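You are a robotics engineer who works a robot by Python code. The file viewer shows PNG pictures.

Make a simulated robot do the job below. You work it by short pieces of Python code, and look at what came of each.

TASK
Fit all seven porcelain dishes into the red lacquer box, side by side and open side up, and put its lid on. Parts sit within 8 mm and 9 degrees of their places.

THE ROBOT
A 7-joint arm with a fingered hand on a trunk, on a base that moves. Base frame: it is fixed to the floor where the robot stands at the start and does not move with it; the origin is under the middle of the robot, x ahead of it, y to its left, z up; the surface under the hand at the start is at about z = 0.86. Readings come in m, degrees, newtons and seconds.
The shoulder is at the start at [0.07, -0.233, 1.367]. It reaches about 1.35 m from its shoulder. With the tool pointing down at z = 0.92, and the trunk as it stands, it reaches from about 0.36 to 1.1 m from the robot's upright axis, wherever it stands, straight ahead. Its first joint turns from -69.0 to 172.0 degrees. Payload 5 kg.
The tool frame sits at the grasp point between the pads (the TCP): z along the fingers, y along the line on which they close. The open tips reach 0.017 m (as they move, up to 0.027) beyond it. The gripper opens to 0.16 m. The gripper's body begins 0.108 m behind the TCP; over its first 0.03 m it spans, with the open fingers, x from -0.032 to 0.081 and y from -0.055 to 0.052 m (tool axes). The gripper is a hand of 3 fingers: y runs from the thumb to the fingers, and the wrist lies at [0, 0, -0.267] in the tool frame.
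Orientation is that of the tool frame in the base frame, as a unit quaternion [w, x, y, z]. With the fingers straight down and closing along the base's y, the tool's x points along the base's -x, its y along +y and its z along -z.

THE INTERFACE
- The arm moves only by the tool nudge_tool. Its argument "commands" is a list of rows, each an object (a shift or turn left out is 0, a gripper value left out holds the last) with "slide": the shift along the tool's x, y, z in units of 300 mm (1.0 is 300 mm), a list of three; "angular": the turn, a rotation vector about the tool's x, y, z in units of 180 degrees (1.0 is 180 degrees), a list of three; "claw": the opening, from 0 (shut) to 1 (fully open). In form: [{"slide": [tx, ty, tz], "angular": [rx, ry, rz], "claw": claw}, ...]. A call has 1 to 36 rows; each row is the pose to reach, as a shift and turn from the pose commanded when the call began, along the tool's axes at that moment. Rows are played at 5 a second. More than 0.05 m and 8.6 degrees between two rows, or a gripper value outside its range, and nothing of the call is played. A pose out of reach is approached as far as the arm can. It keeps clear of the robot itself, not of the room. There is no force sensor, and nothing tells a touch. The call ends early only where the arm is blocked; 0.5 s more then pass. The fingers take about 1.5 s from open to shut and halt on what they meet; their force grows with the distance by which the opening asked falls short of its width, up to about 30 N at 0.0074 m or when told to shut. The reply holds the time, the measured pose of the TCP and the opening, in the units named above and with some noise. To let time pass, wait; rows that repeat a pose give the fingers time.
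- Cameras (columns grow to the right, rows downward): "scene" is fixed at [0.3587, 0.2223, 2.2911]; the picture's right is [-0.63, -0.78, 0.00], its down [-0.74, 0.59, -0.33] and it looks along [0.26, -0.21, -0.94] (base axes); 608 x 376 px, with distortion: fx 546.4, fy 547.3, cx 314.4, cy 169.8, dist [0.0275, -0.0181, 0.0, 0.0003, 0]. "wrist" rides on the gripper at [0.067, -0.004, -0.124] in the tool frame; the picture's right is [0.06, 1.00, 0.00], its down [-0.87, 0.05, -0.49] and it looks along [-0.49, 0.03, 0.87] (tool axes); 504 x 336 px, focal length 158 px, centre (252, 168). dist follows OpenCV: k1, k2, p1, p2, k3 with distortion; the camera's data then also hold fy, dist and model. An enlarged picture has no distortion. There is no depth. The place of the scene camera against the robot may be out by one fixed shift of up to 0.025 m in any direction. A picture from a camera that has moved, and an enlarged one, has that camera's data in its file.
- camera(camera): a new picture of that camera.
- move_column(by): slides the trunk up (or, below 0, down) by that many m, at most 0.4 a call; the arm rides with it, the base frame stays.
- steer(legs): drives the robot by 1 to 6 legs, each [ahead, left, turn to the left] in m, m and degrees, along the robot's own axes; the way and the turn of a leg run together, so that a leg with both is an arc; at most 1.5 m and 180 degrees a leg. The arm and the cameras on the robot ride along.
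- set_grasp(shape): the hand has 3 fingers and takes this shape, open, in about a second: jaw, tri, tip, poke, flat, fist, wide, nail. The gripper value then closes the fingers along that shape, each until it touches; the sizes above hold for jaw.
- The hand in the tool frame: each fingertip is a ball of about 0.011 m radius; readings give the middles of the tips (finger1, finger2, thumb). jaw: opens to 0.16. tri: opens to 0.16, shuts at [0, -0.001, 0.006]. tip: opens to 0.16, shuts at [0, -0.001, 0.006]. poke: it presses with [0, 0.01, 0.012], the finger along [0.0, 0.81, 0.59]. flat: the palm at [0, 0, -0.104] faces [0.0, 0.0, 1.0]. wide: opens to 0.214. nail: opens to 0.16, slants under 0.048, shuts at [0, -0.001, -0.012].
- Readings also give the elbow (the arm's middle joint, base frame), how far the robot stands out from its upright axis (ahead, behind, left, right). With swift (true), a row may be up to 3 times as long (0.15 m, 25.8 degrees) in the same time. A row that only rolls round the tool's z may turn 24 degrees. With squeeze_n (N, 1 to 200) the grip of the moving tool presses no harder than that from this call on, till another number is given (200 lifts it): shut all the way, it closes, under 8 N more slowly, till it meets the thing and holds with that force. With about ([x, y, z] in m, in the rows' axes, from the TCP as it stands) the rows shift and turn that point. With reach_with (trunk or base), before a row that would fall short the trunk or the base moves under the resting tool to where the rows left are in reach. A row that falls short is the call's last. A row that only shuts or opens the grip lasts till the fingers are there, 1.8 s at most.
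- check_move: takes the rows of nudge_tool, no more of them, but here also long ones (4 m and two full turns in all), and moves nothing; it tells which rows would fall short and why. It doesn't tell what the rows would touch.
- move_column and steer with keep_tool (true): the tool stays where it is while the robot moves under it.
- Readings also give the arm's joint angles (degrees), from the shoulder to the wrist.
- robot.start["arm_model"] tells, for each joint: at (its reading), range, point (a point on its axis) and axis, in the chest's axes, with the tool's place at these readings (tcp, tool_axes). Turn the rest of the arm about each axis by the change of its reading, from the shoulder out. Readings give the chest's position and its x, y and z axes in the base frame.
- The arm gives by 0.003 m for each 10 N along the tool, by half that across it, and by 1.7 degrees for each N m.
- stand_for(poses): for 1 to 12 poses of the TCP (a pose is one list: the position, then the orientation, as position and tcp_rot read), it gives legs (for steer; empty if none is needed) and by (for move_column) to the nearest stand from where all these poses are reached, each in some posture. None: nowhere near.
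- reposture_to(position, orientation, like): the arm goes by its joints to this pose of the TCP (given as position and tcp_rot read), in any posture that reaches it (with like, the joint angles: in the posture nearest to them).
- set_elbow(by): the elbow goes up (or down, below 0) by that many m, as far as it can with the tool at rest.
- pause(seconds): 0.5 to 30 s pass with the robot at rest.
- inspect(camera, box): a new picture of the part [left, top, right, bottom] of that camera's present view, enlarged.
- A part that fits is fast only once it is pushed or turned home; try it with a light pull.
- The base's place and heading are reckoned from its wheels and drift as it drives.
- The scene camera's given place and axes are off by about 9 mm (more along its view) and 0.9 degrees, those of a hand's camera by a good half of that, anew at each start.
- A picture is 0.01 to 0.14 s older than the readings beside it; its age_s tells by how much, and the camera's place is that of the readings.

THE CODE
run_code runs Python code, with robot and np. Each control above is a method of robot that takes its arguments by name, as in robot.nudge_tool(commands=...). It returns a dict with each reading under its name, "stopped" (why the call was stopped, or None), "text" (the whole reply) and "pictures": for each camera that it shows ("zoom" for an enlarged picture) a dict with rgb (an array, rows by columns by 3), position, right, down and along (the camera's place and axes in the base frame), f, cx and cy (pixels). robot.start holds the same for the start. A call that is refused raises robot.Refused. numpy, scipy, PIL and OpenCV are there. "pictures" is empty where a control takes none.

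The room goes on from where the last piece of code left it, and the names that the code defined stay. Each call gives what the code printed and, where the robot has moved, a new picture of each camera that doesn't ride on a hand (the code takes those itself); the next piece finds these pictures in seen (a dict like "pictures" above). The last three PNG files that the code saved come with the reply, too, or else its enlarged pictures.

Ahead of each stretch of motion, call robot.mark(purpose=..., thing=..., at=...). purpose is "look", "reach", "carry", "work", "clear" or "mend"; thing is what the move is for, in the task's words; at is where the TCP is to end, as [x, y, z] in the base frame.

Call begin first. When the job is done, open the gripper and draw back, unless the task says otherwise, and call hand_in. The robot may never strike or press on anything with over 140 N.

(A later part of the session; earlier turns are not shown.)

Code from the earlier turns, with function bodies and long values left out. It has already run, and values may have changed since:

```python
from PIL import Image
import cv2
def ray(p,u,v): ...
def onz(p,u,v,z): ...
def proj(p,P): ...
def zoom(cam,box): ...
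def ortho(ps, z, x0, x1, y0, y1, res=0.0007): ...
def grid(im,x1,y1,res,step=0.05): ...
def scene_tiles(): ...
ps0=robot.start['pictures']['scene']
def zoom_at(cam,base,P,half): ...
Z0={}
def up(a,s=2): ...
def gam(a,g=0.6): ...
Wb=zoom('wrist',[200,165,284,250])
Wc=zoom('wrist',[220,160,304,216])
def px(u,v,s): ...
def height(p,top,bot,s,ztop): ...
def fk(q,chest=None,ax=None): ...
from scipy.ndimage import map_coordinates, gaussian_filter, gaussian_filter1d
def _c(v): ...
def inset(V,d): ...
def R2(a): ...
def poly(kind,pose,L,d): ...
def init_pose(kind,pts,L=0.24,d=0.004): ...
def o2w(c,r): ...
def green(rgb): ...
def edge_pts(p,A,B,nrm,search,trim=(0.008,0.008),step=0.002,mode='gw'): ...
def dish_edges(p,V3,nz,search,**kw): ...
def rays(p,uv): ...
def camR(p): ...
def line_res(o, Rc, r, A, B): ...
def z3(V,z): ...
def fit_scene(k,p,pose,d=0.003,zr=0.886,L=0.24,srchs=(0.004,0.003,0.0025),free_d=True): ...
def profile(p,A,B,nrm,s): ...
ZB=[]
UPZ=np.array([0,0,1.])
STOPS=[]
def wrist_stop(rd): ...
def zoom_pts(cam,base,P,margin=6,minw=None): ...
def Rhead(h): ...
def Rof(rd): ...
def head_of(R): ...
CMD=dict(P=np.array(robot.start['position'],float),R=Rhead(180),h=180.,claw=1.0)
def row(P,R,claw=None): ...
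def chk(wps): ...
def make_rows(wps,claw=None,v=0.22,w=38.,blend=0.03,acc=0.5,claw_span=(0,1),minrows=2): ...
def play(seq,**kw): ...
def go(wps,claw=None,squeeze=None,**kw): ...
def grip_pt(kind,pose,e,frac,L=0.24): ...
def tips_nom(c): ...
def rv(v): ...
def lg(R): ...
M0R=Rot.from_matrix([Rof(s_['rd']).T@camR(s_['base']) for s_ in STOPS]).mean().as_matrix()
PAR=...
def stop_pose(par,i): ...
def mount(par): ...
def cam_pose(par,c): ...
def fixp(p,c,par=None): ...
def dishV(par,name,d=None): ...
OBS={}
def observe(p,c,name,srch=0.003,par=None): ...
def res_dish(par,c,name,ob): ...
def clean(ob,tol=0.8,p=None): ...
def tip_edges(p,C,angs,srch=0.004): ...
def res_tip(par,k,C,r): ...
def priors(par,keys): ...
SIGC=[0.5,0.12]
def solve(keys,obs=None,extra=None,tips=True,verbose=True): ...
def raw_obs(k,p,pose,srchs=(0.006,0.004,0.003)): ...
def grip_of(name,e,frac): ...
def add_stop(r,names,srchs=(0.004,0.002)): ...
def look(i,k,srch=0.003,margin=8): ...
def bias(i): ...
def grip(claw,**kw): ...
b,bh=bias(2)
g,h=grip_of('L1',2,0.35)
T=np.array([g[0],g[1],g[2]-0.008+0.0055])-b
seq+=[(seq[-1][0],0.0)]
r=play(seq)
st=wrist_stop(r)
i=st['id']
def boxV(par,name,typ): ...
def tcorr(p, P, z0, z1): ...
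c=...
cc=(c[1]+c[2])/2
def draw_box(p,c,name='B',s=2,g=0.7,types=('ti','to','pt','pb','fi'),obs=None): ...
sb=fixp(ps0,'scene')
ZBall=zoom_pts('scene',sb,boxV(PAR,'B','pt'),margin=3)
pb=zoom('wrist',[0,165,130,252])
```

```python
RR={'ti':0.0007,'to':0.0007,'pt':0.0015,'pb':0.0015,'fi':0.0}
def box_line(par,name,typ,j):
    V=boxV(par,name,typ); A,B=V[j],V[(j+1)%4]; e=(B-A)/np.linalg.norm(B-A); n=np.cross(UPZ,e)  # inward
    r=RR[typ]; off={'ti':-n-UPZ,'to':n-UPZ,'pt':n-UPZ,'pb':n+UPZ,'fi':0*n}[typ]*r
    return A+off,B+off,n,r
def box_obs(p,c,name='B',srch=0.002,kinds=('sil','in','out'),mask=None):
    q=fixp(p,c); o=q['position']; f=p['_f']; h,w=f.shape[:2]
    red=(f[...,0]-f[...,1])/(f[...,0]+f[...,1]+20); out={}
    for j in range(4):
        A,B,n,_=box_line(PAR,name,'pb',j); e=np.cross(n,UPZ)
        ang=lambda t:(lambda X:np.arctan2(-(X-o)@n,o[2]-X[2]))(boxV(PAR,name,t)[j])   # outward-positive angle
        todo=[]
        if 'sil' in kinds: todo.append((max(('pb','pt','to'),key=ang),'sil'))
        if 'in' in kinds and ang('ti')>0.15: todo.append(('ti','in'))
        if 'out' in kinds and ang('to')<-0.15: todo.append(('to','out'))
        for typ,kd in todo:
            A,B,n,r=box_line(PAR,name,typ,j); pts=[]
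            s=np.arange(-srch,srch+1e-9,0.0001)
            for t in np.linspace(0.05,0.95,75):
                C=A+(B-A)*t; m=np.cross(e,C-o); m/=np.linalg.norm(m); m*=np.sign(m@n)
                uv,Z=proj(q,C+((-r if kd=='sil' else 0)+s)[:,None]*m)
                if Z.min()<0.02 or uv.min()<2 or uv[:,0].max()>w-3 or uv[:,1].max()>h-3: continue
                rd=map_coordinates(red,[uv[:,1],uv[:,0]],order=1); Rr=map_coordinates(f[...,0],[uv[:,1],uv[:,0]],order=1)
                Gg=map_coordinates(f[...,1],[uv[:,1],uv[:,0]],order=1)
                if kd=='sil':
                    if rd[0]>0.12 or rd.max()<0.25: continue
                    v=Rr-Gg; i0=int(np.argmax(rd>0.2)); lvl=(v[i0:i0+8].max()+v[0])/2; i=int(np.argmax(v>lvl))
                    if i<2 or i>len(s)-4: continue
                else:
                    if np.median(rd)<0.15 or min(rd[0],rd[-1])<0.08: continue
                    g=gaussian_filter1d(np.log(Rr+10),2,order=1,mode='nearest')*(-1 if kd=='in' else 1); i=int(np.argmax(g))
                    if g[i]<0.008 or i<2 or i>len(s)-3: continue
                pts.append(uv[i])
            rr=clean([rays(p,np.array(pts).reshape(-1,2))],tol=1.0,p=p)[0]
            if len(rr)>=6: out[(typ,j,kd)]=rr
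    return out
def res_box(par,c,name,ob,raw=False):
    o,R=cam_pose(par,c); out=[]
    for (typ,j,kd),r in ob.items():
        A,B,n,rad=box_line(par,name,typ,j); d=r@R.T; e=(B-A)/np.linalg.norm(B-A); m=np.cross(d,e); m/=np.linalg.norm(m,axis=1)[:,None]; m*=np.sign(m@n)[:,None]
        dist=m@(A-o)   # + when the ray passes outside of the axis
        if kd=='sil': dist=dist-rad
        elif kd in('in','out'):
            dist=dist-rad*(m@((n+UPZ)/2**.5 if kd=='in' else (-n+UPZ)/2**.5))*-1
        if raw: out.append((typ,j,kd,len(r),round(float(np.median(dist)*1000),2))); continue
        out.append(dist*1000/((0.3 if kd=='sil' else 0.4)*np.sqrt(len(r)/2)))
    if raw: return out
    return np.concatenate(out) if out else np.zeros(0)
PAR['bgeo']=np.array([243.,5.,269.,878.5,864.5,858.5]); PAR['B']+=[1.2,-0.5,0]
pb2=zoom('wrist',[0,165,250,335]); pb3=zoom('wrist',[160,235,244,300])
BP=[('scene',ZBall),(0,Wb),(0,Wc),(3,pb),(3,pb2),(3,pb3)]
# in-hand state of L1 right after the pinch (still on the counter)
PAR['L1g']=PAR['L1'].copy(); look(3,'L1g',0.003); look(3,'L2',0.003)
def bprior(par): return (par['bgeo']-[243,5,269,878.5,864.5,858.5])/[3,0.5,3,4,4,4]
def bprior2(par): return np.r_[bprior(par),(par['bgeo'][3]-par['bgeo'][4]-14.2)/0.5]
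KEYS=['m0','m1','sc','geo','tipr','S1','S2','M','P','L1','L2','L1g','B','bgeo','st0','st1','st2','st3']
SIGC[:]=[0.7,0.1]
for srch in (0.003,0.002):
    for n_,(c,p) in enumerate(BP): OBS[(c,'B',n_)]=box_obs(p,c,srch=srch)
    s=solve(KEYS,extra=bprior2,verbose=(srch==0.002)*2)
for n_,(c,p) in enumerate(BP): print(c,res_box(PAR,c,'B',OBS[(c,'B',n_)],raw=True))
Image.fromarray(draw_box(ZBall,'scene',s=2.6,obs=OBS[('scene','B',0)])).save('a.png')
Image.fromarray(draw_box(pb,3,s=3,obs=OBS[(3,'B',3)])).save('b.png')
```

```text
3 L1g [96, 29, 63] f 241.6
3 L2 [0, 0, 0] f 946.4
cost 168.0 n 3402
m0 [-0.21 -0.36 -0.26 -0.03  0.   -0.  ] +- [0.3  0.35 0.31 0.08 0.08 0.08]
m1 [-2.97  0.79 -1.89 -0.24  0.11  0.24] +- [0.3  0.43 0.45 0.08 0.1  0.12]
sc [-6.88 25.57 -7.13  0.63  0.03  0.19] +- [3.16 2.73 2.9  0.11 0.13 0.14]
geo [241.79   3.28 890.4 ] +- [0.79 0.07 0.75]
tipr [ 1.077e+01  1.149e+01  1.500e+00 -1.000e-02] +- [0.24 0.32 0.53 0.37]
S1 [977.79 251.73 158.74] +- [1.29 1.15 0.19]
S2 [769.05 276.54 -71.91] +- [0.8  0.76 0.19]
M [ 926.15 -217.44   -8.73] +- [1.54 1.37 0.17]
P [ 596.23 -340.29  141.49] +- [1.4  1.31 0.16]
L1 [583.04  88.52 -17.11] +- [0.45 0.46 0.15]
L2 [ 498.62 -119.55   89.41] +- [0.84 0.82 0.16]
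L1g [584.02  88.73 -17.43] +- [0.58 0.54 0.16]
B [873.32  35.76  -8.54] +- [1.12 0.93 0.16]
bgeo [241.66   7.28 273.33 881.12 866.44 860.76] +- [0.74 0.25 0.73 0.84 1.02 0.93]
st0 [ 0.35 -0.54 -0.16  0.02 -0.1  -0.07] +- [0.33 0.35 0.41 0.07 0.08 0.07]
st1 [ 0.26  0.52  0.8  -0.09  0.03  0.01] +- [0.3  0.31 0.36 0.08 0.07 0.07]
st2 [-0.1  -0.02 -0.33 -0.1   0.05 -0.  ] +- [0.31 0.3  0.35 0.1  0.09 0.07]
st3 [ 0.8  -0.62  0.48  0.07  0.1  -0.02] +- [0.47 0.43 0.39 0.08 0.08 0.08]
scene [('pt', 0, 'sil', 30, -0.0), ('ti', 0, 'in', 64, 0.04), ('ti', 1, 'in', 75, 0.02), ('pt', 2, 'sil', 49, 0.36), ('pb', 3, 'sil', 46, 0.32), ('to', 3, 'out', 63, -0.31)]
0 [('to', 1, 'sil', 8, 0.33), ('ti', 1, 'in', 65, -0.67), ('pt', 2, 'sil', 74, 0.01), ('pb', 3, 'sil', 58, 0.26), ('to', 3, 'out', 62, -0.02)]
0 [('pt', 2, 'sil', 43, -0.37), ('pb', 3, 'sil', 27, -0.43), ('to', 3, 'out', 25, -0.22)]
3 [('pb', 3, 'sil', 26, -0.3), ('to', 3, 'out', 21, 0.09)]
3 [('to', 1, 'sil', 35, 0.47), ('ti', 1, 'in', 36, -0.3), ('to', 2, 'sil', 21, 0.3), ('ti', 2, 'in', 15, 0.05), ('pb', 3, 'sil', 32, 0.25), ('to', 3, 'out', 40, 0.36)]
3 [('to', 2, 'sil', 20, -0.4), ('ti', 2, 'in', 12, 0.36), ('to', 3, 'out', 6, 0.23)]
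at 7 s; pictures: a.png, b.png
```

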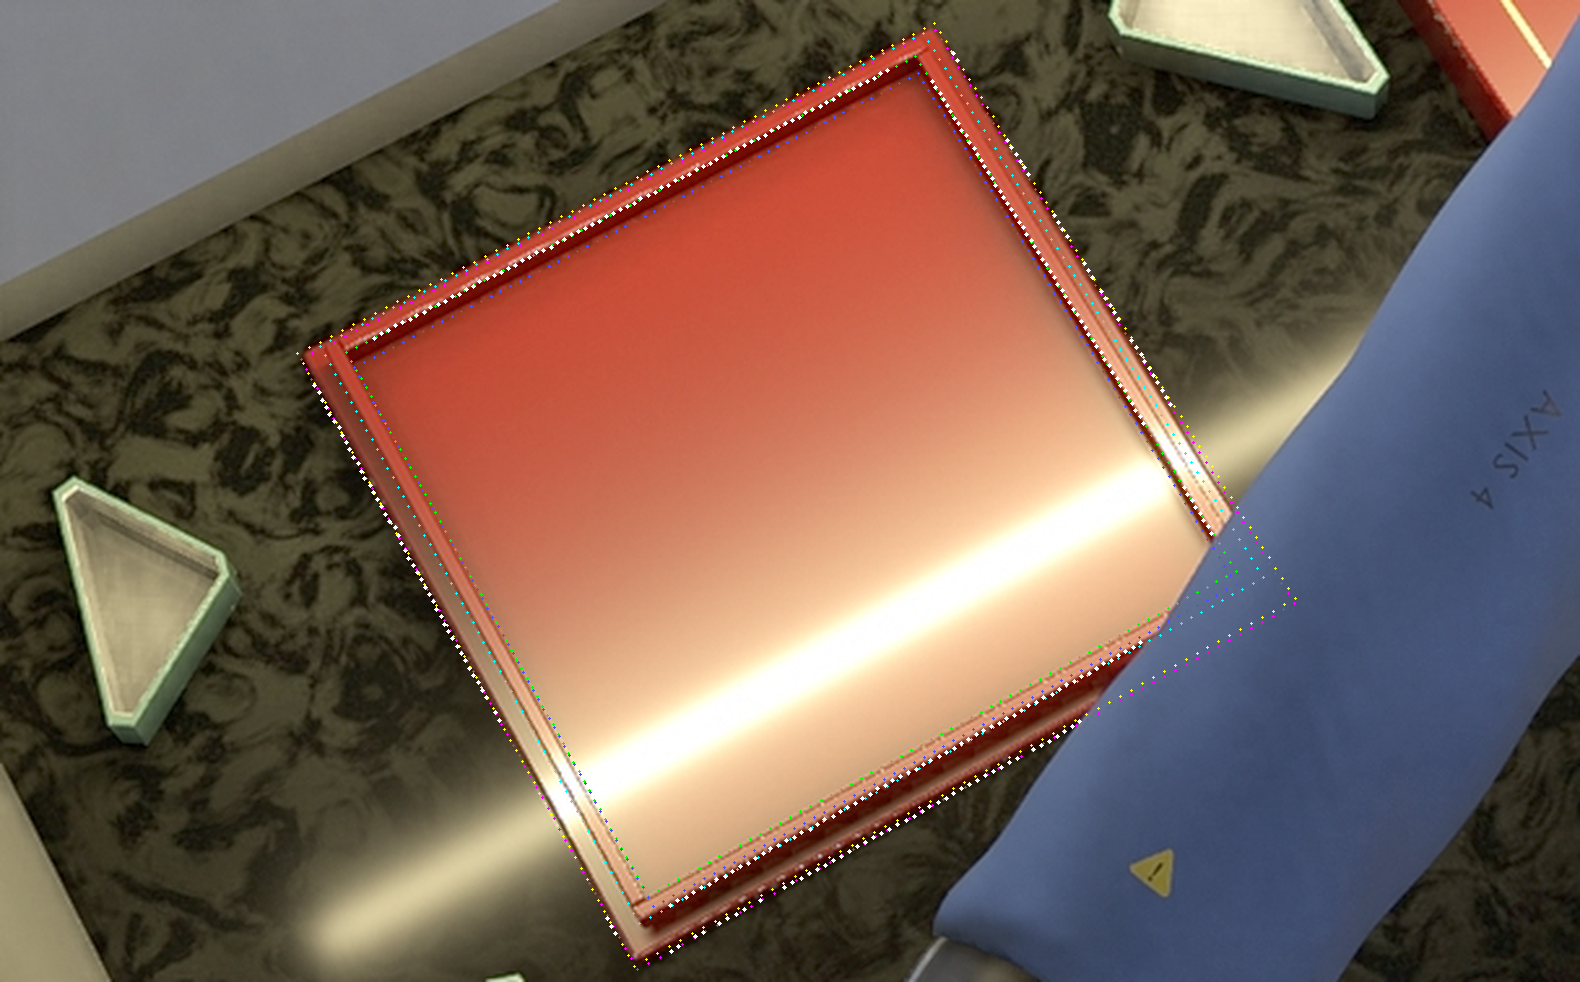

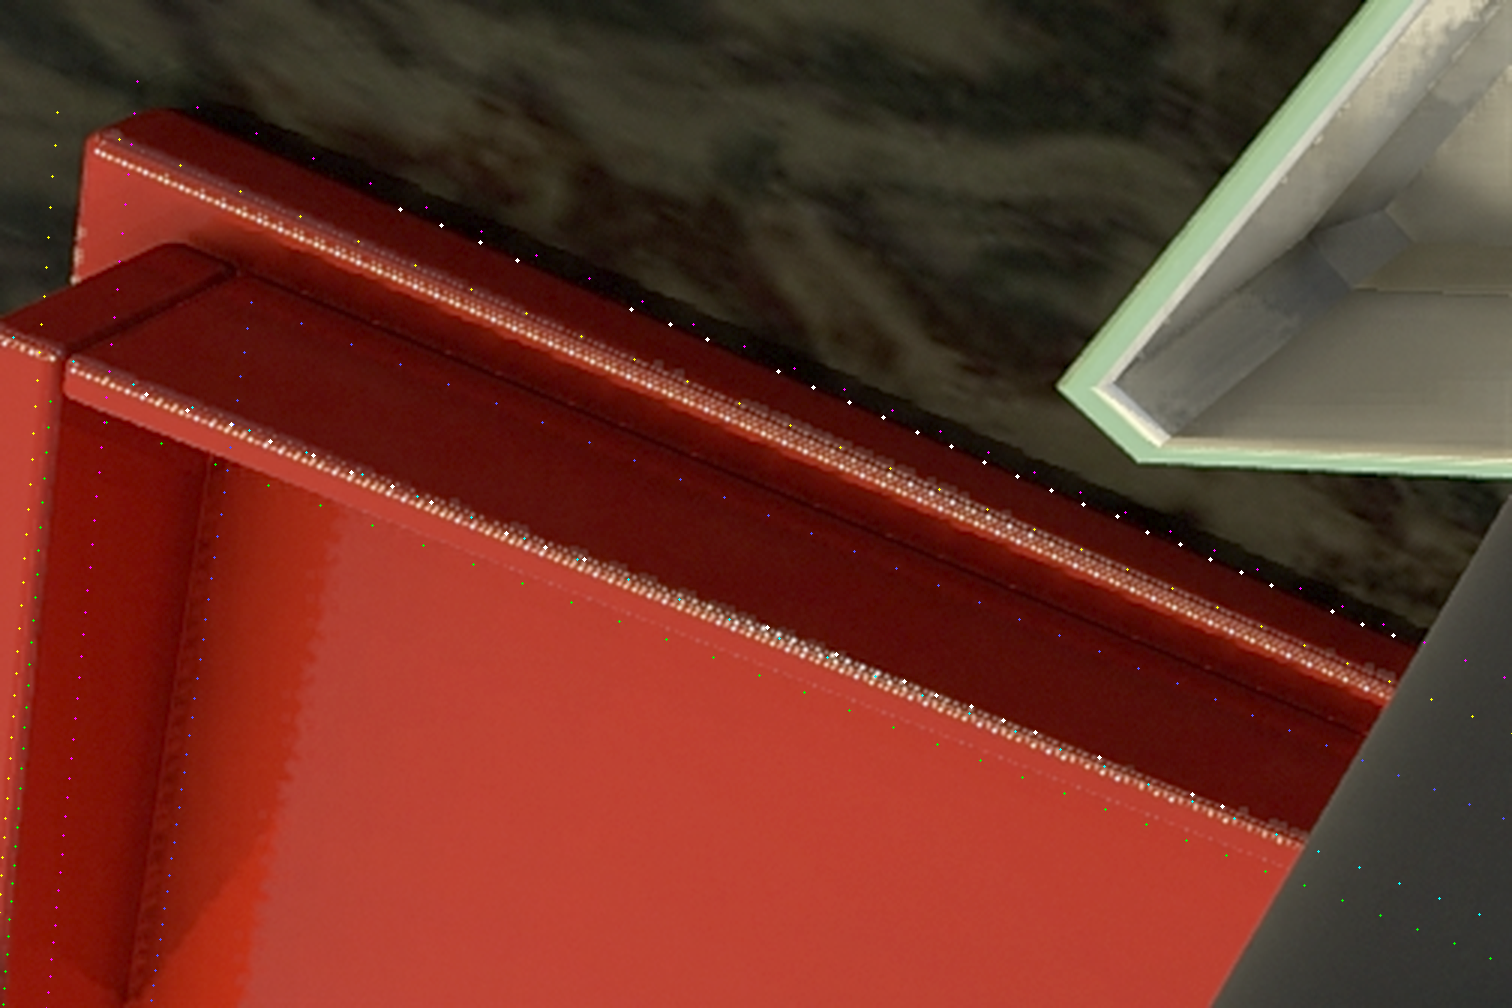

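```python
def box_pt(a,b,z,name='B'):
    x=PAR[name]; return np.r_[R2(x[2])@np.array([a,b])+x[:2]/1000,z]
SZ=[]
for a,b in [(0.06,-0.125),(0.125,-0.06),(0.125,0.06),(0.06,0.125),(-0.06,0.125),(-0.125,0.06),(-0.04,-0.125),(-0.125,-0.02)]:
    SZ.append(zoom_at('scene',sb,box_pt(a,b,0.875),40))
def strip(p,c,j,t0,t1,z,name='B',s0=0.112,s1=0.142,res=0.0001):
    q=fixp(p,c); ang=PAR[name][2]+[-90,0,90,180][j]; n=R2(ang)@[1,0]; e=R2(ang)@[0,1]
    S,T=np.meshgrid(np.arange(s0,s1,res),np.linspace(t0,t1,100)); XY=PAR[name][:2]/1000+S[...,None]*n+T[...,None]*e
    uv,_=proj(q,np.dstack([XY,np.full(S.shape,z)]))
    im=cv2.remap(p['rgb'],uv[...,0].astype(np.float32),uv[...,1].astype(np.float32),cv2.INTER_CUBIC)
    im=np.repeat(im.astype(float).mean(0,keepdims=True),40,0).astype(np.uint8); im=gam(np.repeat(im,5,1),0.7).copy()
    for k,sv in enumerate(np.arange(s0,s1,0.001)):
        cv2.line(im,(k*50+2,30),(k*50+2,40),(0,255,255),1); cv2.putText(im,'%d'%round(sv*1000),(k*50-10,12),0,0.4,(0,255,255),1)
    return np.vstack([im,np.zeros((6,im.shape[1],3),np.uint8)])
rows=[]
for z in (PAR['bgeo'][3]/1000,PAR['bgeo'][4]/1000):
    for p,j,t0,t1 in [(SZ[0],0,0.03,0.09),(SZ[6],0,-0.06,-0.045),(SZ[1],1,-0.09,-0.03),(SZ[2],1,0.03,0.09),(SZ[3],2,-0.09,-0.03),(SZ[4],2,0.085,0.11),(SZ[5],3,-0.09,-0.03),(SZ[7],3,-0.01,0.04)]:
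        rows.append(strip(p,'scene',j,t0,t1,z))
    rows.append(np.zeros((30,rows[0].shape[1],3),np.uint8))
Image.fromarray(np.vstack(rows)).save('a.png')
```

```text
at 7 s; pictures: a.png
```

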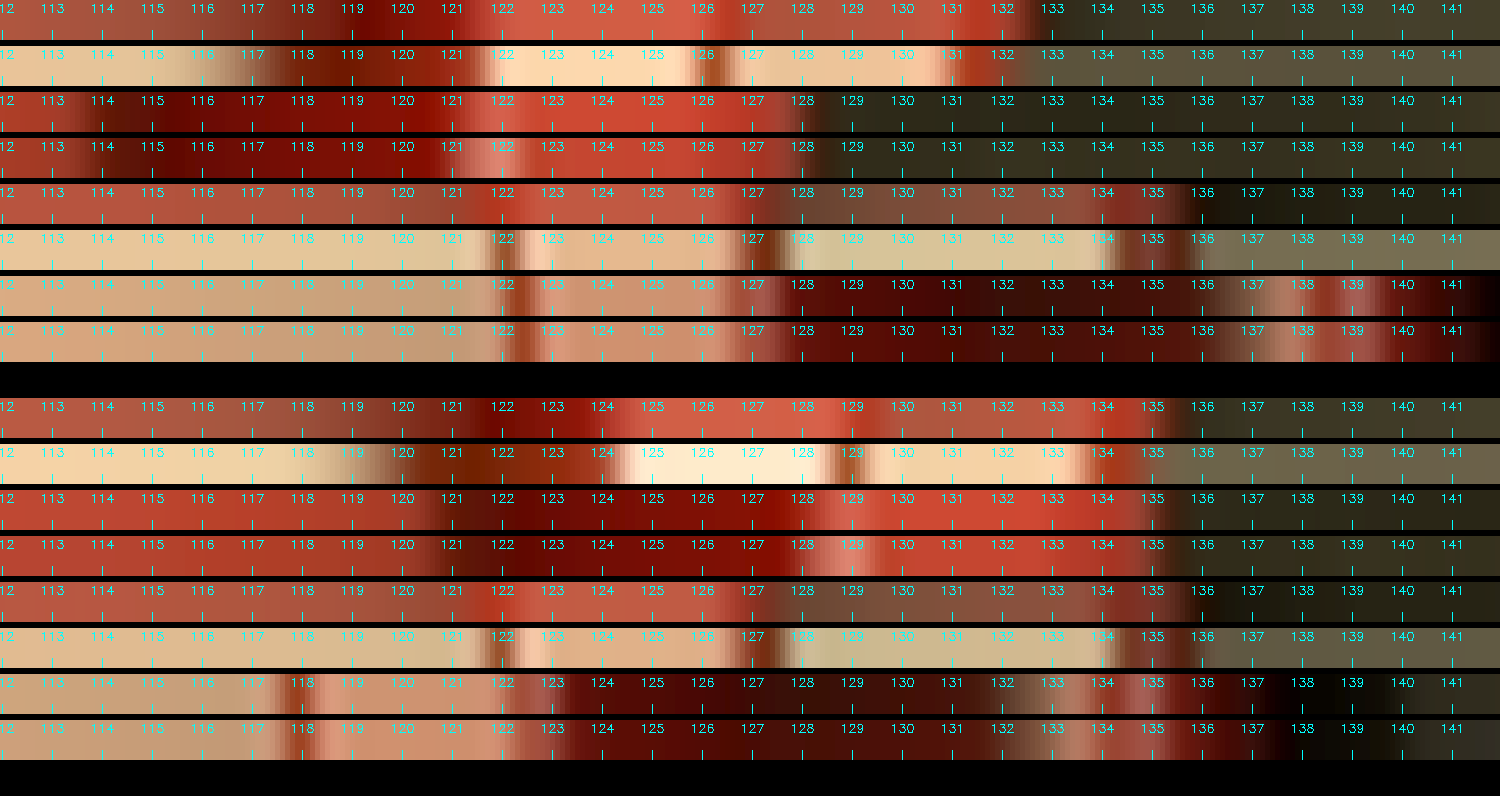

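```python
RR.update(ti=0.0009,to=0.0009)
PAR['bgeo'][:3]=[242.5,6,271]; PAR['B'][:2]+=R2(PAR['B'][2])@[-0.3,0.35]
for k in [k for k in OBS if k[1]=='B']: del OBS[k]
BP=[('scene',p) for p in SZ]+[(0,Wc),(3,pb),(3,pb2),(3,pb3)]
def bprior2(par):
    g=par['bgeo']; return np.r_[(g[0]-par['geo'][0]-0.7)/0.7,(g[1]-6)/0.1,(g[2]-g[0]-28.5)/0.4,(g[3]-g[4]-14.2)/0.5,(g[4]-g[5]-6)/1]
def merge(obs):
    out={}
    for ob in obs:
        for k,r in ob.items(): out[k]=np.vstack([out[k],r]) if k in out else r
    return out
for srch in (0.0025,0.002):
    for c in ('scene',0,3): OBS[(c,'B')]=merge([box_obs(p,c,srch=srch) for c_,p in BP if c_==c])
    s=solve(KEYS,extra=bprior2,verbose=(srch==0.002))
for c in ('scene',0,3): print(c,res_box(PAR,c,'B',OBS[(c,'B')],raw=True))
Image.fromarray(draw_box(pb,3,s=3,obs=OBS[(3,'B')])).save('b.png')
```

```text
cost 147.3 n 3721
m0 [-0.2  -0.35 -0.24 -0.03  0.01 -0.  ] +- [0.3  0.35 0.31 0.08 0.08 0.08]
m1 [-3.01  0.81 -2.   -0.21  0.1   0.23] +- [0.3  0.44 0.46 0.08 0.1  0.12]
sc [-5.52 24.56 -6.74  0.56  0.04  0.2 ] +- [2.65 2.71 2.99 0.11 0.11 0.14]
geo [241.82   3.3  890.55] +- [0.76 0.06 0.8 ]
tipr [10.75 11.47  1.49 -0.03] +- [0.24 0.32 0.54 0.37]
S1 [977.59 251.55 158.72] +- [1.34 1.17 0.19]
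S2 [768.97 276.41 -71.93] +- [0.84 0.78 0.18]
M [ 925.73 -217.38   -8.74] +- [1.58 1.39 0.17]
P [ 595.98 -340.19  141.47] +- [1.4  1.35 0.16]
L1 [582.98  88.43 -17.12] +- [0.46 0.47 0.15]
L2 [ 498.48 -119.56   89.39] +- [0.85 0.83 0.15]
L1g [584.01  89.03 -17.38] +- [0.61 0.53 0.17]
B [872.63  36.05  -8.59] +- [1.18 0.93 0.16]
bgeo [242.69   6.14 271.16 881.7  867.61 860.88] +- [0.73 0.14 0.74 0.97 1.05 1.03]
scene [('pt', 0, 'sil', 115, 0.0), ('ti', 0, 'in', 122, -0.09), ('pt', 1, 'sil', 150, 0.1), ('ti', 1, 'in', 153, -0.19), ('pt', 2, 'sil', 122, -0.11), ('pb', 3, 'sil', 113, -0.1), ('to', 3, 'out', 139, -0.05)]
0 [('pt', 2, 'sil', 42, 0.14), ('pb', 3, 'sil', 27, -0.09), ('to', 3, 'out', 25, 0.03)]
3 [('pb', 3, 'sil', 57, 0.03), ('to', 3, 'out', 69, 0.66), ('to', 1, 'sil', 35, 0.6), ('ti', 1, 'in', 36, -0.45), ('to', 2, 'sil', 41, 0.04), ('ti', 2, 'in', 28, -0.38)]
at 7 s; pictures: b.png
```

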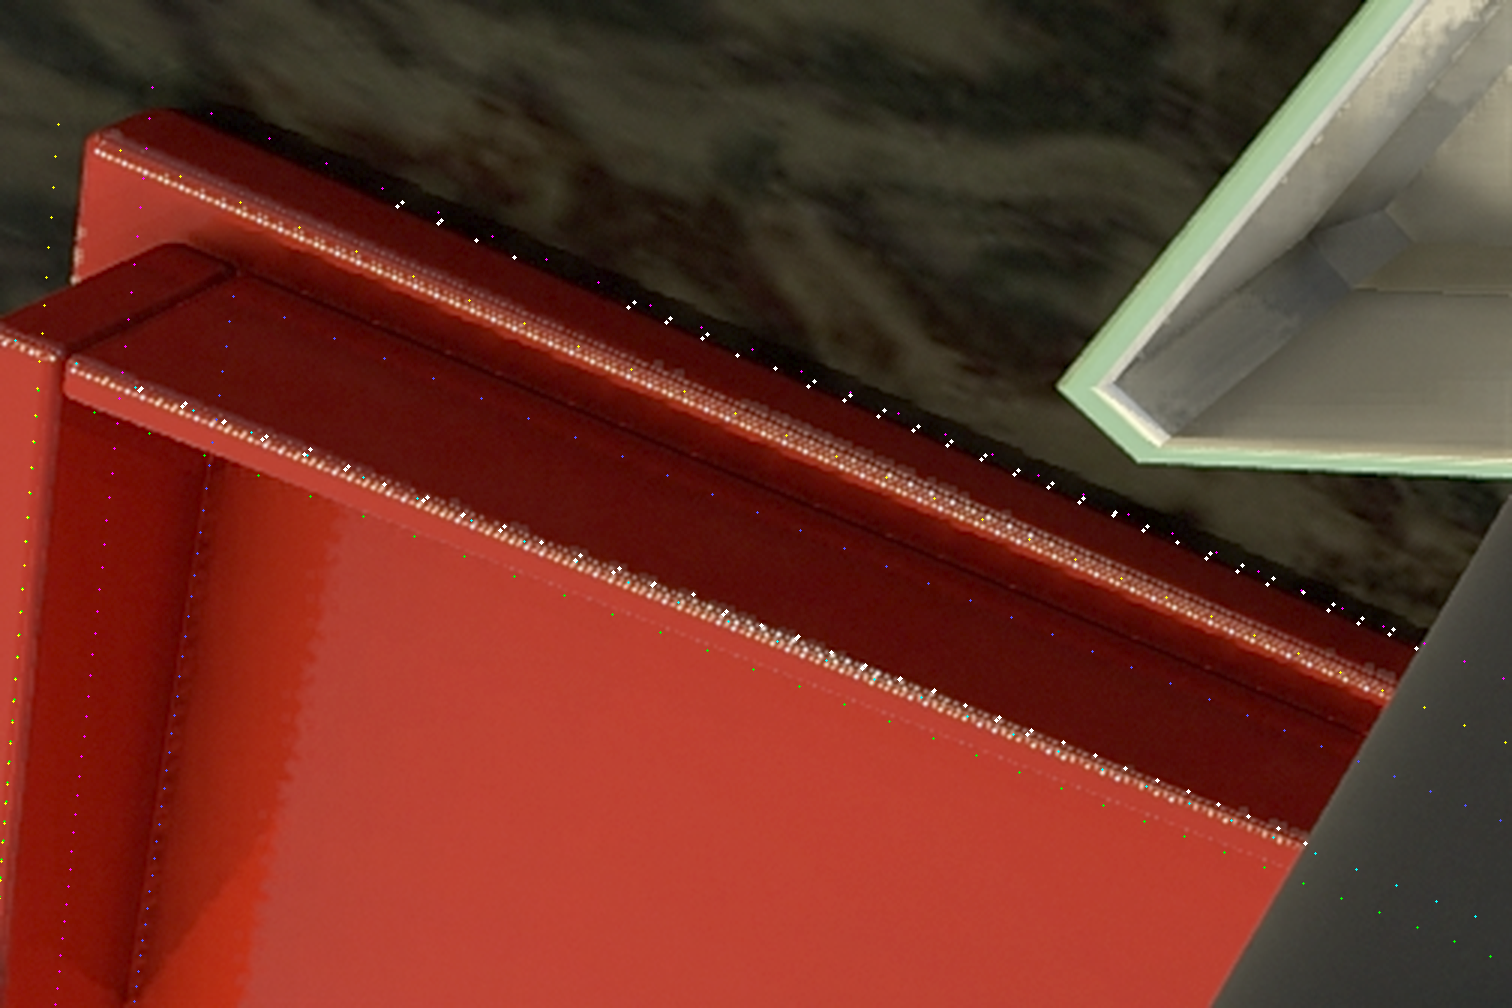

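```python
from scipy.optimize import linprog
NOM={'LB':(0,-1/3,0),'LA':(1/3,0,90),'So':(1/4,5/12,180),'Q':(0,1/4,45),'Si':(-1/6,0,-90),'P':(-3/8,-1/8,-90),'M':(-1/3,1/3,45)}
def dout(): return PAR['geo'][1]-2.25
def outer(kind,pose,ch=9.):
    V=poly(kind,pose,PAR['geo'][0],dout()); out=[]
    for i in range(len(V)):
        a=V[i-1]-V[i]; b=V[(i+1)%len(V)]-V[i]; a/=np.linalg.norm(a); b/=np.linalg.norm(b)
        t=ch/np.linalg.norm(a-b); out+=[V[i]+a*t,V[i]+b*t]
    return np.array(out)
# (piece, edge, other or wall)
ADJ=[('LB',0,'w'),('LA',0,'w'),('LA',2,'LB'),('So',0,'w'),('So',2,'LA'),('Q',1,'So'),('Q',0,'LA'),('Si',2,'Q'),('Si',1,'LB'),('P',0,'w'),('P',2,'Si'),('P',1,'LB'),('M',1,'w'),('M',2,'w'),('M',0,'Q'),('M',0,'P')]
def plan(fixed={},g=0.6,wP=0.75):
    L=PAR['geo'][0]; hb=PAR['bgeo'][0]/2; names=list(NOM); n=len(names)
    base={k:(np.array(fixed[k],float) if k in fixed else np.array([NOM[k][0]*L,NOM[k][1]*L,NOM[k][2]])) for k in names}
    A=[];bb=[];info=[]
    for k,e,o in ADJ:
        if k in fixed: continue
        V=poly(k[0],base[k],L,dout()); d=V[(e+1)%len(V)]-V[e]; d/=np.linalg.norm(d); nr=np.array([d[1],-d[0]])
        if o=='w': gap=hb-V[e]@nr
        else:
            W=outer(o[0],base[o]); W=np.concatenate([np.linspace(W[j],W[(j+1)%len(W)],30) for j in range(len(W))])
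            t=(W-V[e])@d; m=(t>5)&(t<np.linalg.norm(V[(e+1)%len(V)]-V[e])-5); gap=((W[m]-V[e])@nr).min()
        r=np.zeros(2*n+1); r[2*names.index(k):2*names.index(k)+2]=nr
        if o!='w': r[2*names.index(o):2*names.index(o)+2]=-nr
        info.append((k,e,o,gap,r.copy()))
        if k=='M': r[-1]=1; bb.append(gap)
        elif k=='P' and e!=1: r[-1]=wP; bb.append(gap)
        else: bb.append(gap-g)
        A.append(r)
    bnds=[b for k in names for b in ([(0,0)]*2 if k in fixed else [(-5,5)]*2)]+[(None,None)]
    c=np.zeros(2*n+1); c[-1]=-1
    s=linprog(c,A_ub=A,b_ub=bb,bounds=bnds)
    print('play',round(s.x[-1],2),[(k,o,round(float(gp-r@s.x),1)) for k,e,o,gp,r in info])
    return {k:base[k]+[s.x[2*i],s.x[2*i+1],0] for i,k in enumerate(names)}
TG=plan()
for k,v in TG.items(): print(k,v.round(1),(v[:2]-np.array(NOM[k][:2])*PAR['geo'][0]).round(1))
def b2w(v,name='B'):
    x=PAR[name]; return np.r_[R2(x[2])@np.array(v[:2])+x[:2],v[2]+x[2]]
def w2b(v,name='B'):
    x=PAR[name]; return np.r_[R2(-x[2])@(np.array(v[:2])-x[:2]),(v[2]-x[2]+180)%360-180]
def inhand(name,i):
    x=PAR[name]; P,R=stop_pose(PAR,i)
    if len(x)==3: Rd=rv([0,0,x[2]]); t=np.array([x[0],x[1],PAR['geo'][2]])/1000
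    else: Rd=rv([x[4],x[5],0])@rv([0,0,x[2]]); t=np.array([x[0],x[1],x[3]])/1000
    return R.T@(t-P),R.T@Rd
H=inhand('L1g',3); print(H[0],head_of(H[1]))
def tcp_for(H,wpose,zrim):
    # level hand; dish centroid (rim plane) at wpose (mm, deg)
    R0=Rhead(0); th0=head_of(R0@H[1]); h=(wpose[2]-th0)%360
    return np.r_[np.array([wpose[0]/1000,wpose[1]/1000,zrim])-Rhead(h)@H[0],h]
print(tcp_for(H,b2w(TG['LB']),0.8973))
```

```text
play 3.19 [('LB', 'w', 0.6), ('LA', 'w', 0.6), ('LA', 'LB', 0.6), ('So', 'w', 0.6), ('So', 'LA', 8.3), ('Q', 'So', 2.5), ('Q', 'LA', 0.6), ('Si', 'Q', 0.6), ('Si', 'LB', 0.6), ('P', 'w', 2.4), ('P', 'Si', 2.4), ('P', 'LB', 0.6), ('M', 'w', 3.2), ('M', 'w', 3.2), ('M', 'Q', 3.2), ('M', 'P', 3.2)]
LB [  1.9 -81.5   0. ] [ 1.9 -0.9]
LA [81.5 -1.9 90. ] [ 0.9 -1.9]
So [ 55.5 101.6 180. ] [-5.   0.9]
Q [ 0.1 55.6 45. ] [ 0.1 -4.8]
Si [-39.1  -3.8 -90. ] [ 1.2 -3.8]
P [-89.8 -34.3 -90. ] [ 0.9 -4. ]
M [-78.9  78.9  45. ] [ 1.7 -1.7]
[-0.00237051 -0.05422368 -0.00370987] 225.21055229401676
[ 8.28130016e-01 -2.70951874e-03  8.93590129e-01  2.16617711e+02]
at 7 s; pictures: none, as the robot has not moved
```

```python
T=tcp_for(H,b2w(TG['LB']),0.8973)
robot.mark(purpose='carry',thing='large triangular porcelain dish',at=[float(a) for a in T[:3]])
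r=go([(CMD['P'][0]+0.004,CMD['P'][1]-0.002,0.935,CMD['h'])],acc=0.3)
def set_held(name,i,H):
    P,R=stop_pose(PAR,i); t=P+R@H[0]; Rd=R@H[1]
    nz=Rd[:,2]; ax=np.cross(UPZ,nz); tl=np.degrees(ax/ max(np.linalg.norm(ax),1e-9)*np.arcsin(np.linalg.norm(ax)))
    th=head_of(rv(tl).T@Rd)
    PAR[name]=np.array([t[0]*1000,t[1]*1000,th,t[2]*1000,tl[0],tl[1]])
def fit_held(name,i,H,srchs=(0.005,0.003,0.0015)):
    set_held(name,i,H); look(i,name,srchs[0],margin=12); p=STOPS[i]['pics'][name]
    for sr in srchs:
        OBS[(i,name)]=clean(observe(p,i,name,sr),p=p)
        x0=PAR[name].copy()
        solve([name],obs={(i,name):OBS[(i,name)]},extra=lambda par:(par[name]-x0)/[5,5,3,3,4,4],verbose=(sr==srchs[-1]))
    print([len(o) for o in OBS[(i,name)]])
    H2=inhand(name,i); print('in hand',(H2[0]*1000).round(1),'rot vs before (tool axes)',lg(H2[1]@H[1].T).round(2)); return H2
def draw_dish(p,c,names,s=3,im=None):
    q=fixp(p,c); im=up(p['rgb'],s).copy() if im is None else im
    for name in names:
        V,_=dishV(PAR,name)
        for j in range(len(V)):
            uv,Z=proj(q,np.linspace(V[j],V[(j+1)%len(V)],40))
            for a,z in zip(uv,Z):
                if z>0.02 and abs(a).max()<5000: cv2.circle(im,(int((a[0]+.5)*s),int((a[1]+.5)*s)),2,(255,0,255),-1)
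    return im
i=add_stop(r,[])
H1=fit_held('L1h%d'%i,i,H)
Image.fromarray(draw_dish(STOPS[i]['pics']['L1h%d'%i],i,['L1h%d'%i])).save('a.png')
```

```text
t 8.0 n 4 stopped None pos [0.5613, 0.1329, 0.9358] err mm [-0.3 -0.5  0.8] rot err [-0.25  0.06 -0.1 ] w 0.0012 j [102.6, 5.3, -112.8, 114.4, -65.2, 2.6, 79.5]
4 L1h4 [27, 0, 42] f 237.3
cost 4.8 n 128
L1h4 [594.46  90.05 343.02 940.34   9.41   8.11] +- [1.27 0.55 0.34 2.98 2.37 3.14]
[80, 0, 42]
in hand [ -9.4 -53.3  -4.8] rot vs before (tool axes) [-11.89   2.88  -0.48]
at 8 s; pictures: scene, a.png
```

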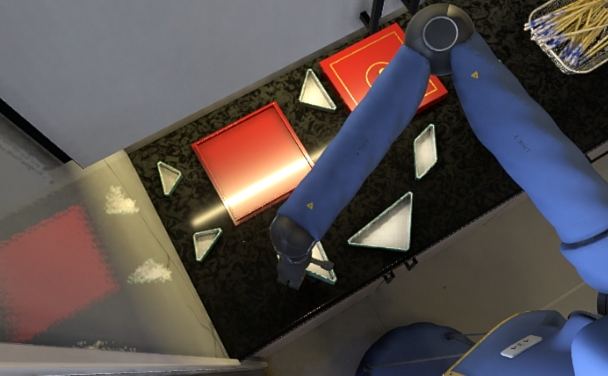

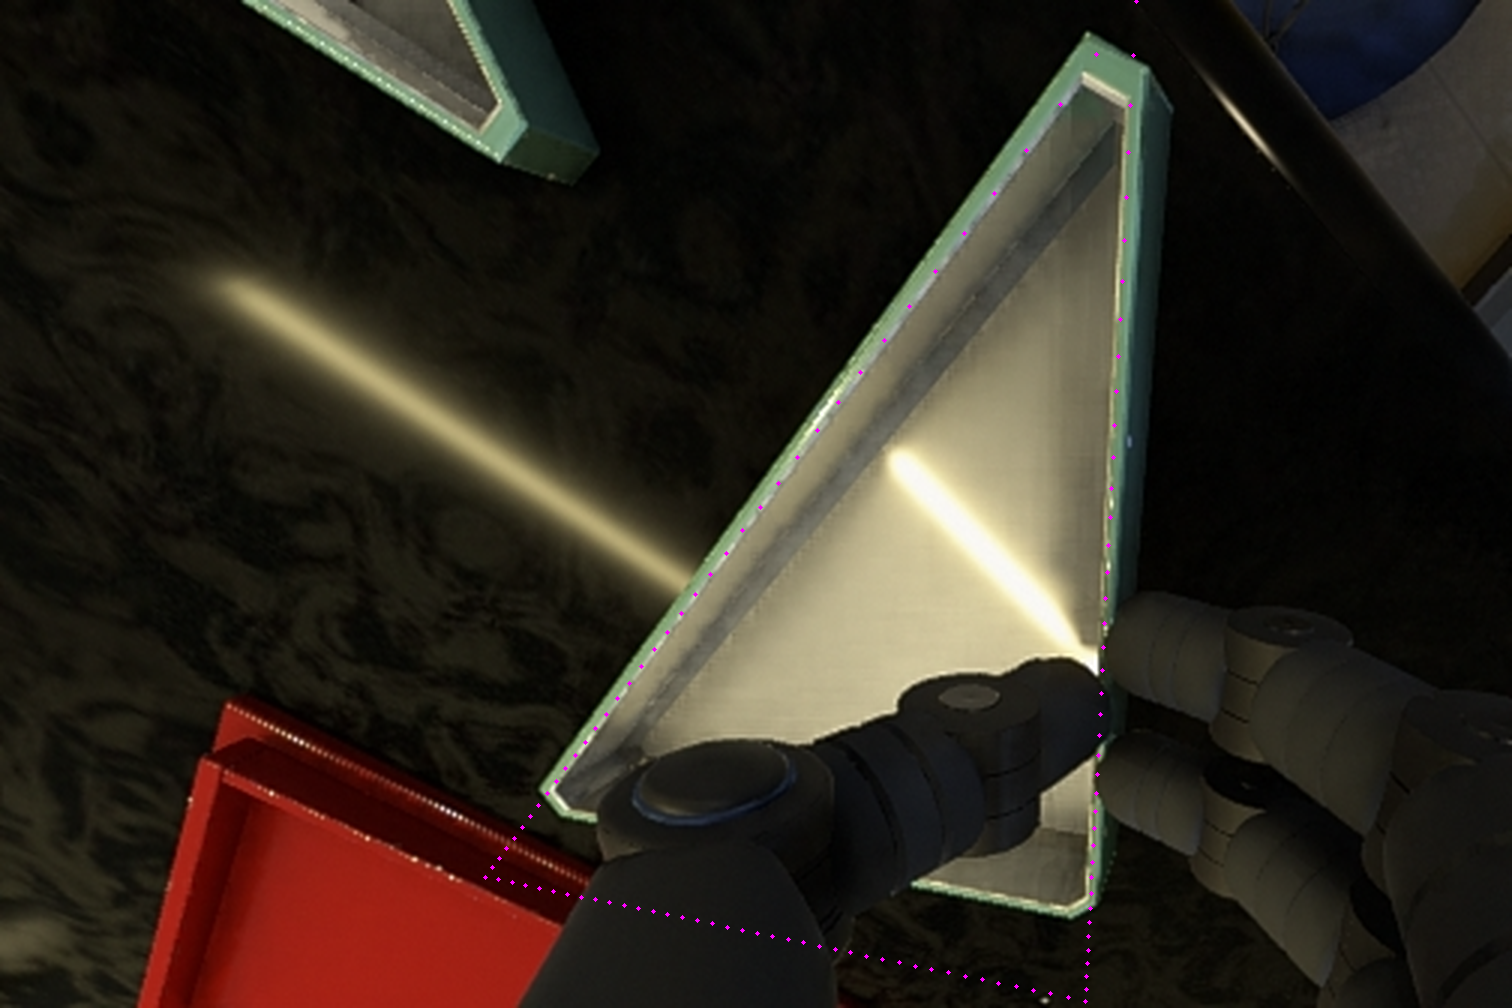

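```python
def tiltH(H,deg,piv=np.array([0,0,0.0045])):
    Rx=rv([deg,0,0]); return piv+Rx@(H[0]-piv),Rx@H[1]
name='L1h4'; p=STOPS[4]['pics'][name]
for deg in range(-24,-6,2):
    set_held(name,4,tiltH(H,deg)); ob=clean(observe(p,4,name,0.003),p=p); print(deg,[len(o) for o in ob])
def scan_held(name,i,H,degs):
    best=None; p=STOPS[i]['pics'][name]
    for deg in degs:
        set_held(name,i,tiltH(H,deg)); ob=clean(observe(p,i,name,0.003),p=p); sc=sum(np.sqrt(len(o)) for o in ob)
        if best is None or sc>best[0]: best=(sc,deg)
    return best[1]
deg=scan_held(name,4,H,range(-24,-6,1)); print(deg)
H1=fit_held(name,4,tiltH(H,deg),srchs=(0.004,0.003,0.0015))
print(lg(H1[1]@H[1].T)); V,nz=dishV(PAR,name,0.006); print(V-0.030*nz)
Image.fromarray(draw_dish(STOPS[4]['pics'][name],4,[name])).save('a.png')
print(r['fingertips'])
```

```text
-24 [39, 0, 0]
-22 [44, 0, 15]
-20 [62, 0, 22]
-18 [94, 0, 29]
-16 [94, 0, 37]
-14 [44, 0, 45]
-12 [21, 0, 45]
-10 [15, 0, 45]
-8 [14, 0, 44]
-15
4 L1h4 [93, 0, 39] f 236.6
cost 5.7 n 144
L1h4 [589.98  87.93 343.02 926.48  11.36   6.79] +- [1.38 0.58 0.38 2.98 2.39 3.06]
[91, 0, 47]
in hand [ -4.4 -53.2   9.1] rot vs before (tool axes) [ 2.01  0.73 -0.59]
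[-12.99206463   0.80290894  -0.49039129]
[[0.47541838 0.09081765 0.91006817]
 [0.67683958 0.03226136 0.87394465]
 [0.60817798 0.16169827 0.90835096]]
[[0.0146, 0.0086, 0.0055], [-0.0157, 0.0092, 0.0047], [-0.0005, -0.0108, 0.0039]]
at 8 s; pictures: a.png
```

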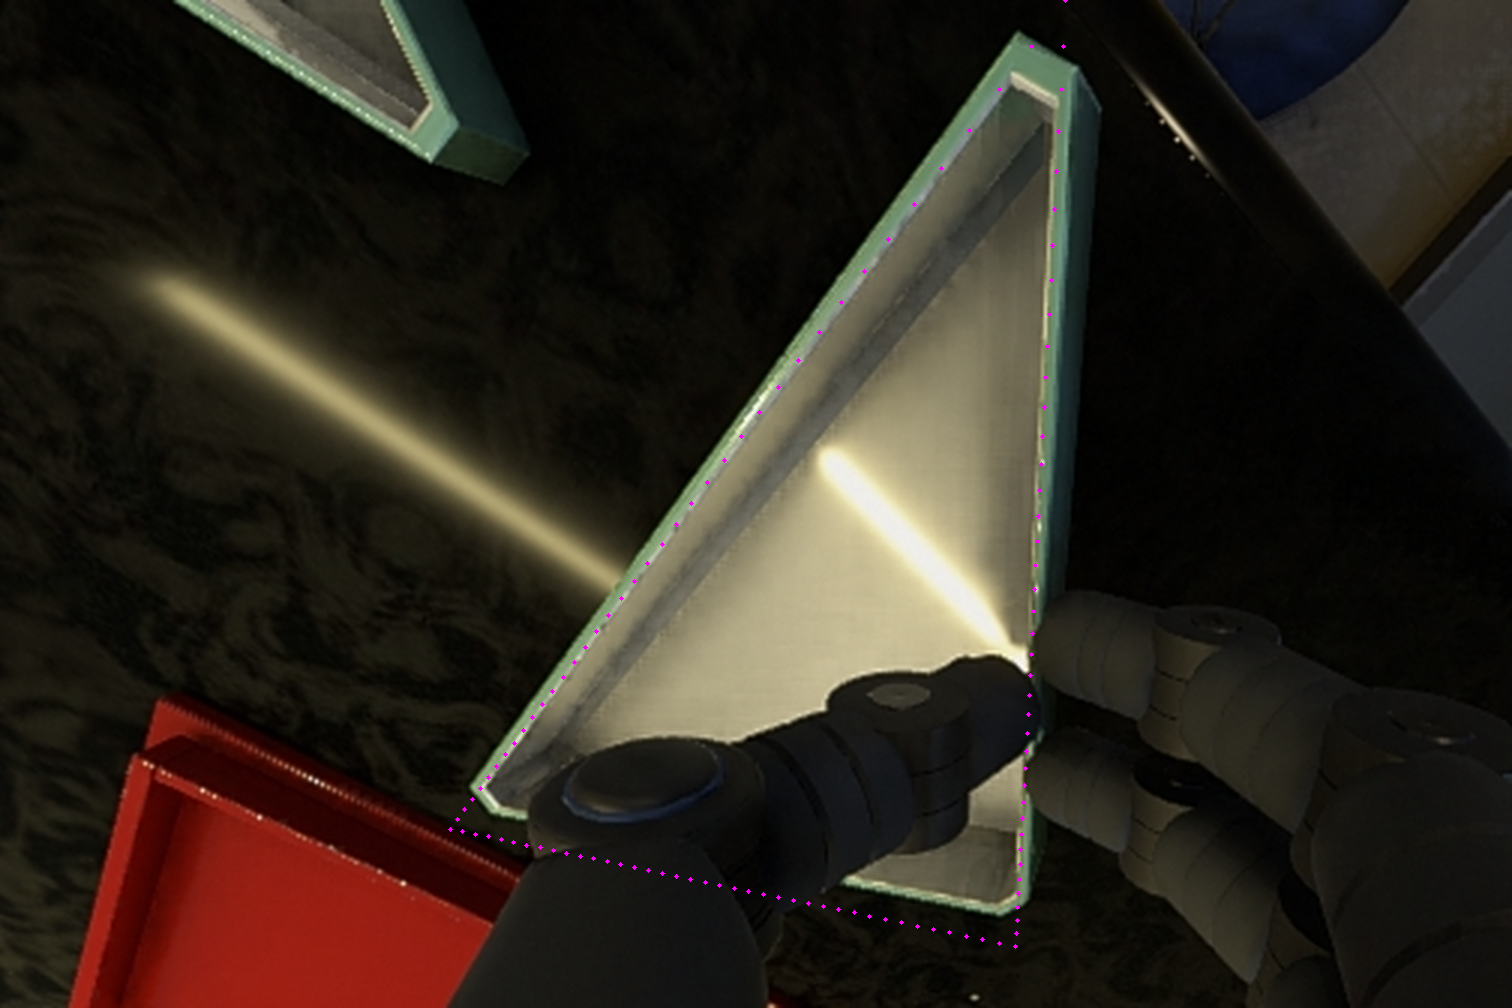

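```python
PAR['ch']=np.array([6.5,7.5,8.5])
def dish_lines(par,name):
    V,nz=dishV(par,name); n=len(V); Ls=[(V[i],V[(i+1)%n]) for i in range(n)]
    for i in range(n):
        a=V[i-1]-V[i]; b=V[(i+1)%n]-V[i]; a=a/np.linalg.norm(a); b=b/np.linalg.norm(b)
        c=par['ch'][int(round(np.degrees(np.arccos(a@b))/45))-1]/1000; t=c/np.linalg.norm(a-b)
        Ls.append((V[i]+a*t,V[i]+b*t))
    return Ls,nz
def observe(p,c,name,srch=0.003,par=None):
    par=PAR if par is None else par
    Ls,nz=dish_lines(par,name); q=fixp(p,c,par); n=len(Ls)//2; ob=[]
    for i,(A,B) in enumerate(Ls):
        e=(B-A)/np.linalg.norm(B-A); nr=np.cross(nz,e); sr=srch[i] if hasattr(srch,'__len__') else srch
        if i<n: ob.append(edge_pts(q,A,B,nr,sr,trim=(0.011,0.011),step=0.0015))
        else: ob.append(edge_pts(q,A,B,nr,min(sr,0.003),trim=(0.0015,0.0015),step=0.0005))
    return [rays(p,o) for o in ob]
def res_dish(par,c,name,ob):
    o,R=cam_pose(par,c); Ls,_=dish_lines(par,name); out=[]; n=len(Ls)//2
    for i,r in enumerate(ob):
        if len(r)>=4:
            sig=(0.12 if c=='scene' else 0.06+0.35*np.linalg.norm(Ls[i][0]-o))*np.sqrt(len(r)/(3 if i<n else 0.7))
            out.append(line_res(o,R,r,*Ls[i])*1000/sig)
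    return np.concatenate(out) if out else np.zeros(0)
ob2={}
for c,k,p in [(1,'L1',STOPS[1]['pics']['L1']),(2,'L1',STOPS[2]['pics']['L1']),('scene','P',Z0['P']),('scene','S1',Z0['S1']),('scene','S2',Z0['S2']),('scene','M',Z0['M'])]:
    ob2[(c,k)]=clean(observe(p,c,k,0.003),p=p); print(c,k,[len(o) for o in ob2[(c,k)]])
solve(['ch'],obs=ob2); OBS.update(ob2)
name='L1h4'; p=STOPS[4]['pics'][name]
for sr in ([0.003,0.012,0.003,0.003,0.003,0.003],0.003,0.002):
    OBS[(4,name)]=clean(observe(p,4,name,sr),p=p); x0=PAR[name].copy()
    solve([name],obs={(4,name):OBS[(4,name)]},extra=lambda par:(par[name]-x0)/[5,5,3,3,4,4]); print([len(o) for o in OBS[(4,name)]])
H1=inhand(name,4); print(H1[0],lg(H1[1]@H[1].T)); V,nz=dishV(PAR,name,0.008); print(V-0.030*nz)
Image.fromarray(draw_dish(p,4,[name])).save('a.png')
```

```text
1 L1 [116, 31, 92, 8, 8, 9]
2 L1 [127, 13, 86, 8, 8, 9]
scene P [60, 37, 60, 37, 12, 8, 12, 8]
scene S1 [56, 35, 35, 8, 7, 9]
scene S2 [56, 35, 35, 8, 7, 10]
scene M [89, 59, 59, 8, 8, 9]
cost 60.8 n 1282
ch [6.97 7.21 7.09] +- [0.04 0.15 0.49]
cost 14.1 n 206
L1h4 [588.46  87.15 342.85 919.19  10.44   8.11] +- [0.34 0.19 0.09 0.6  0.62 0.83]
[119, 25, 48, 8, 0, 0]
cost 19.7 n 229
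L1h4 [588.31  87.03 342.8  918.83  10.72   7.92] +- [0.31 0.17 0.08 0.51 0.57 0.74]
[125, 23, 50, 8, 8, 9]
cost 19.9 n 240
L1h4 [588.38  87.13 342.83 918.96  10.4    8.14] +- [0.31 0.17 0.08 0.51 0.56 0.73]
[126, 26, 57, 8, 8, 9]
[-0.00265068 -0.05318816  0.01660271] [-12.77551148   2.46836188  -0.29756917]
[[0.47860678 0.09029219 0.9046151 ]
 [0.67002357 0.03379338 0.86648227]
 [0.60524647 0.15790627 0.89878131]]
at 8 s; pictures: a.png
```

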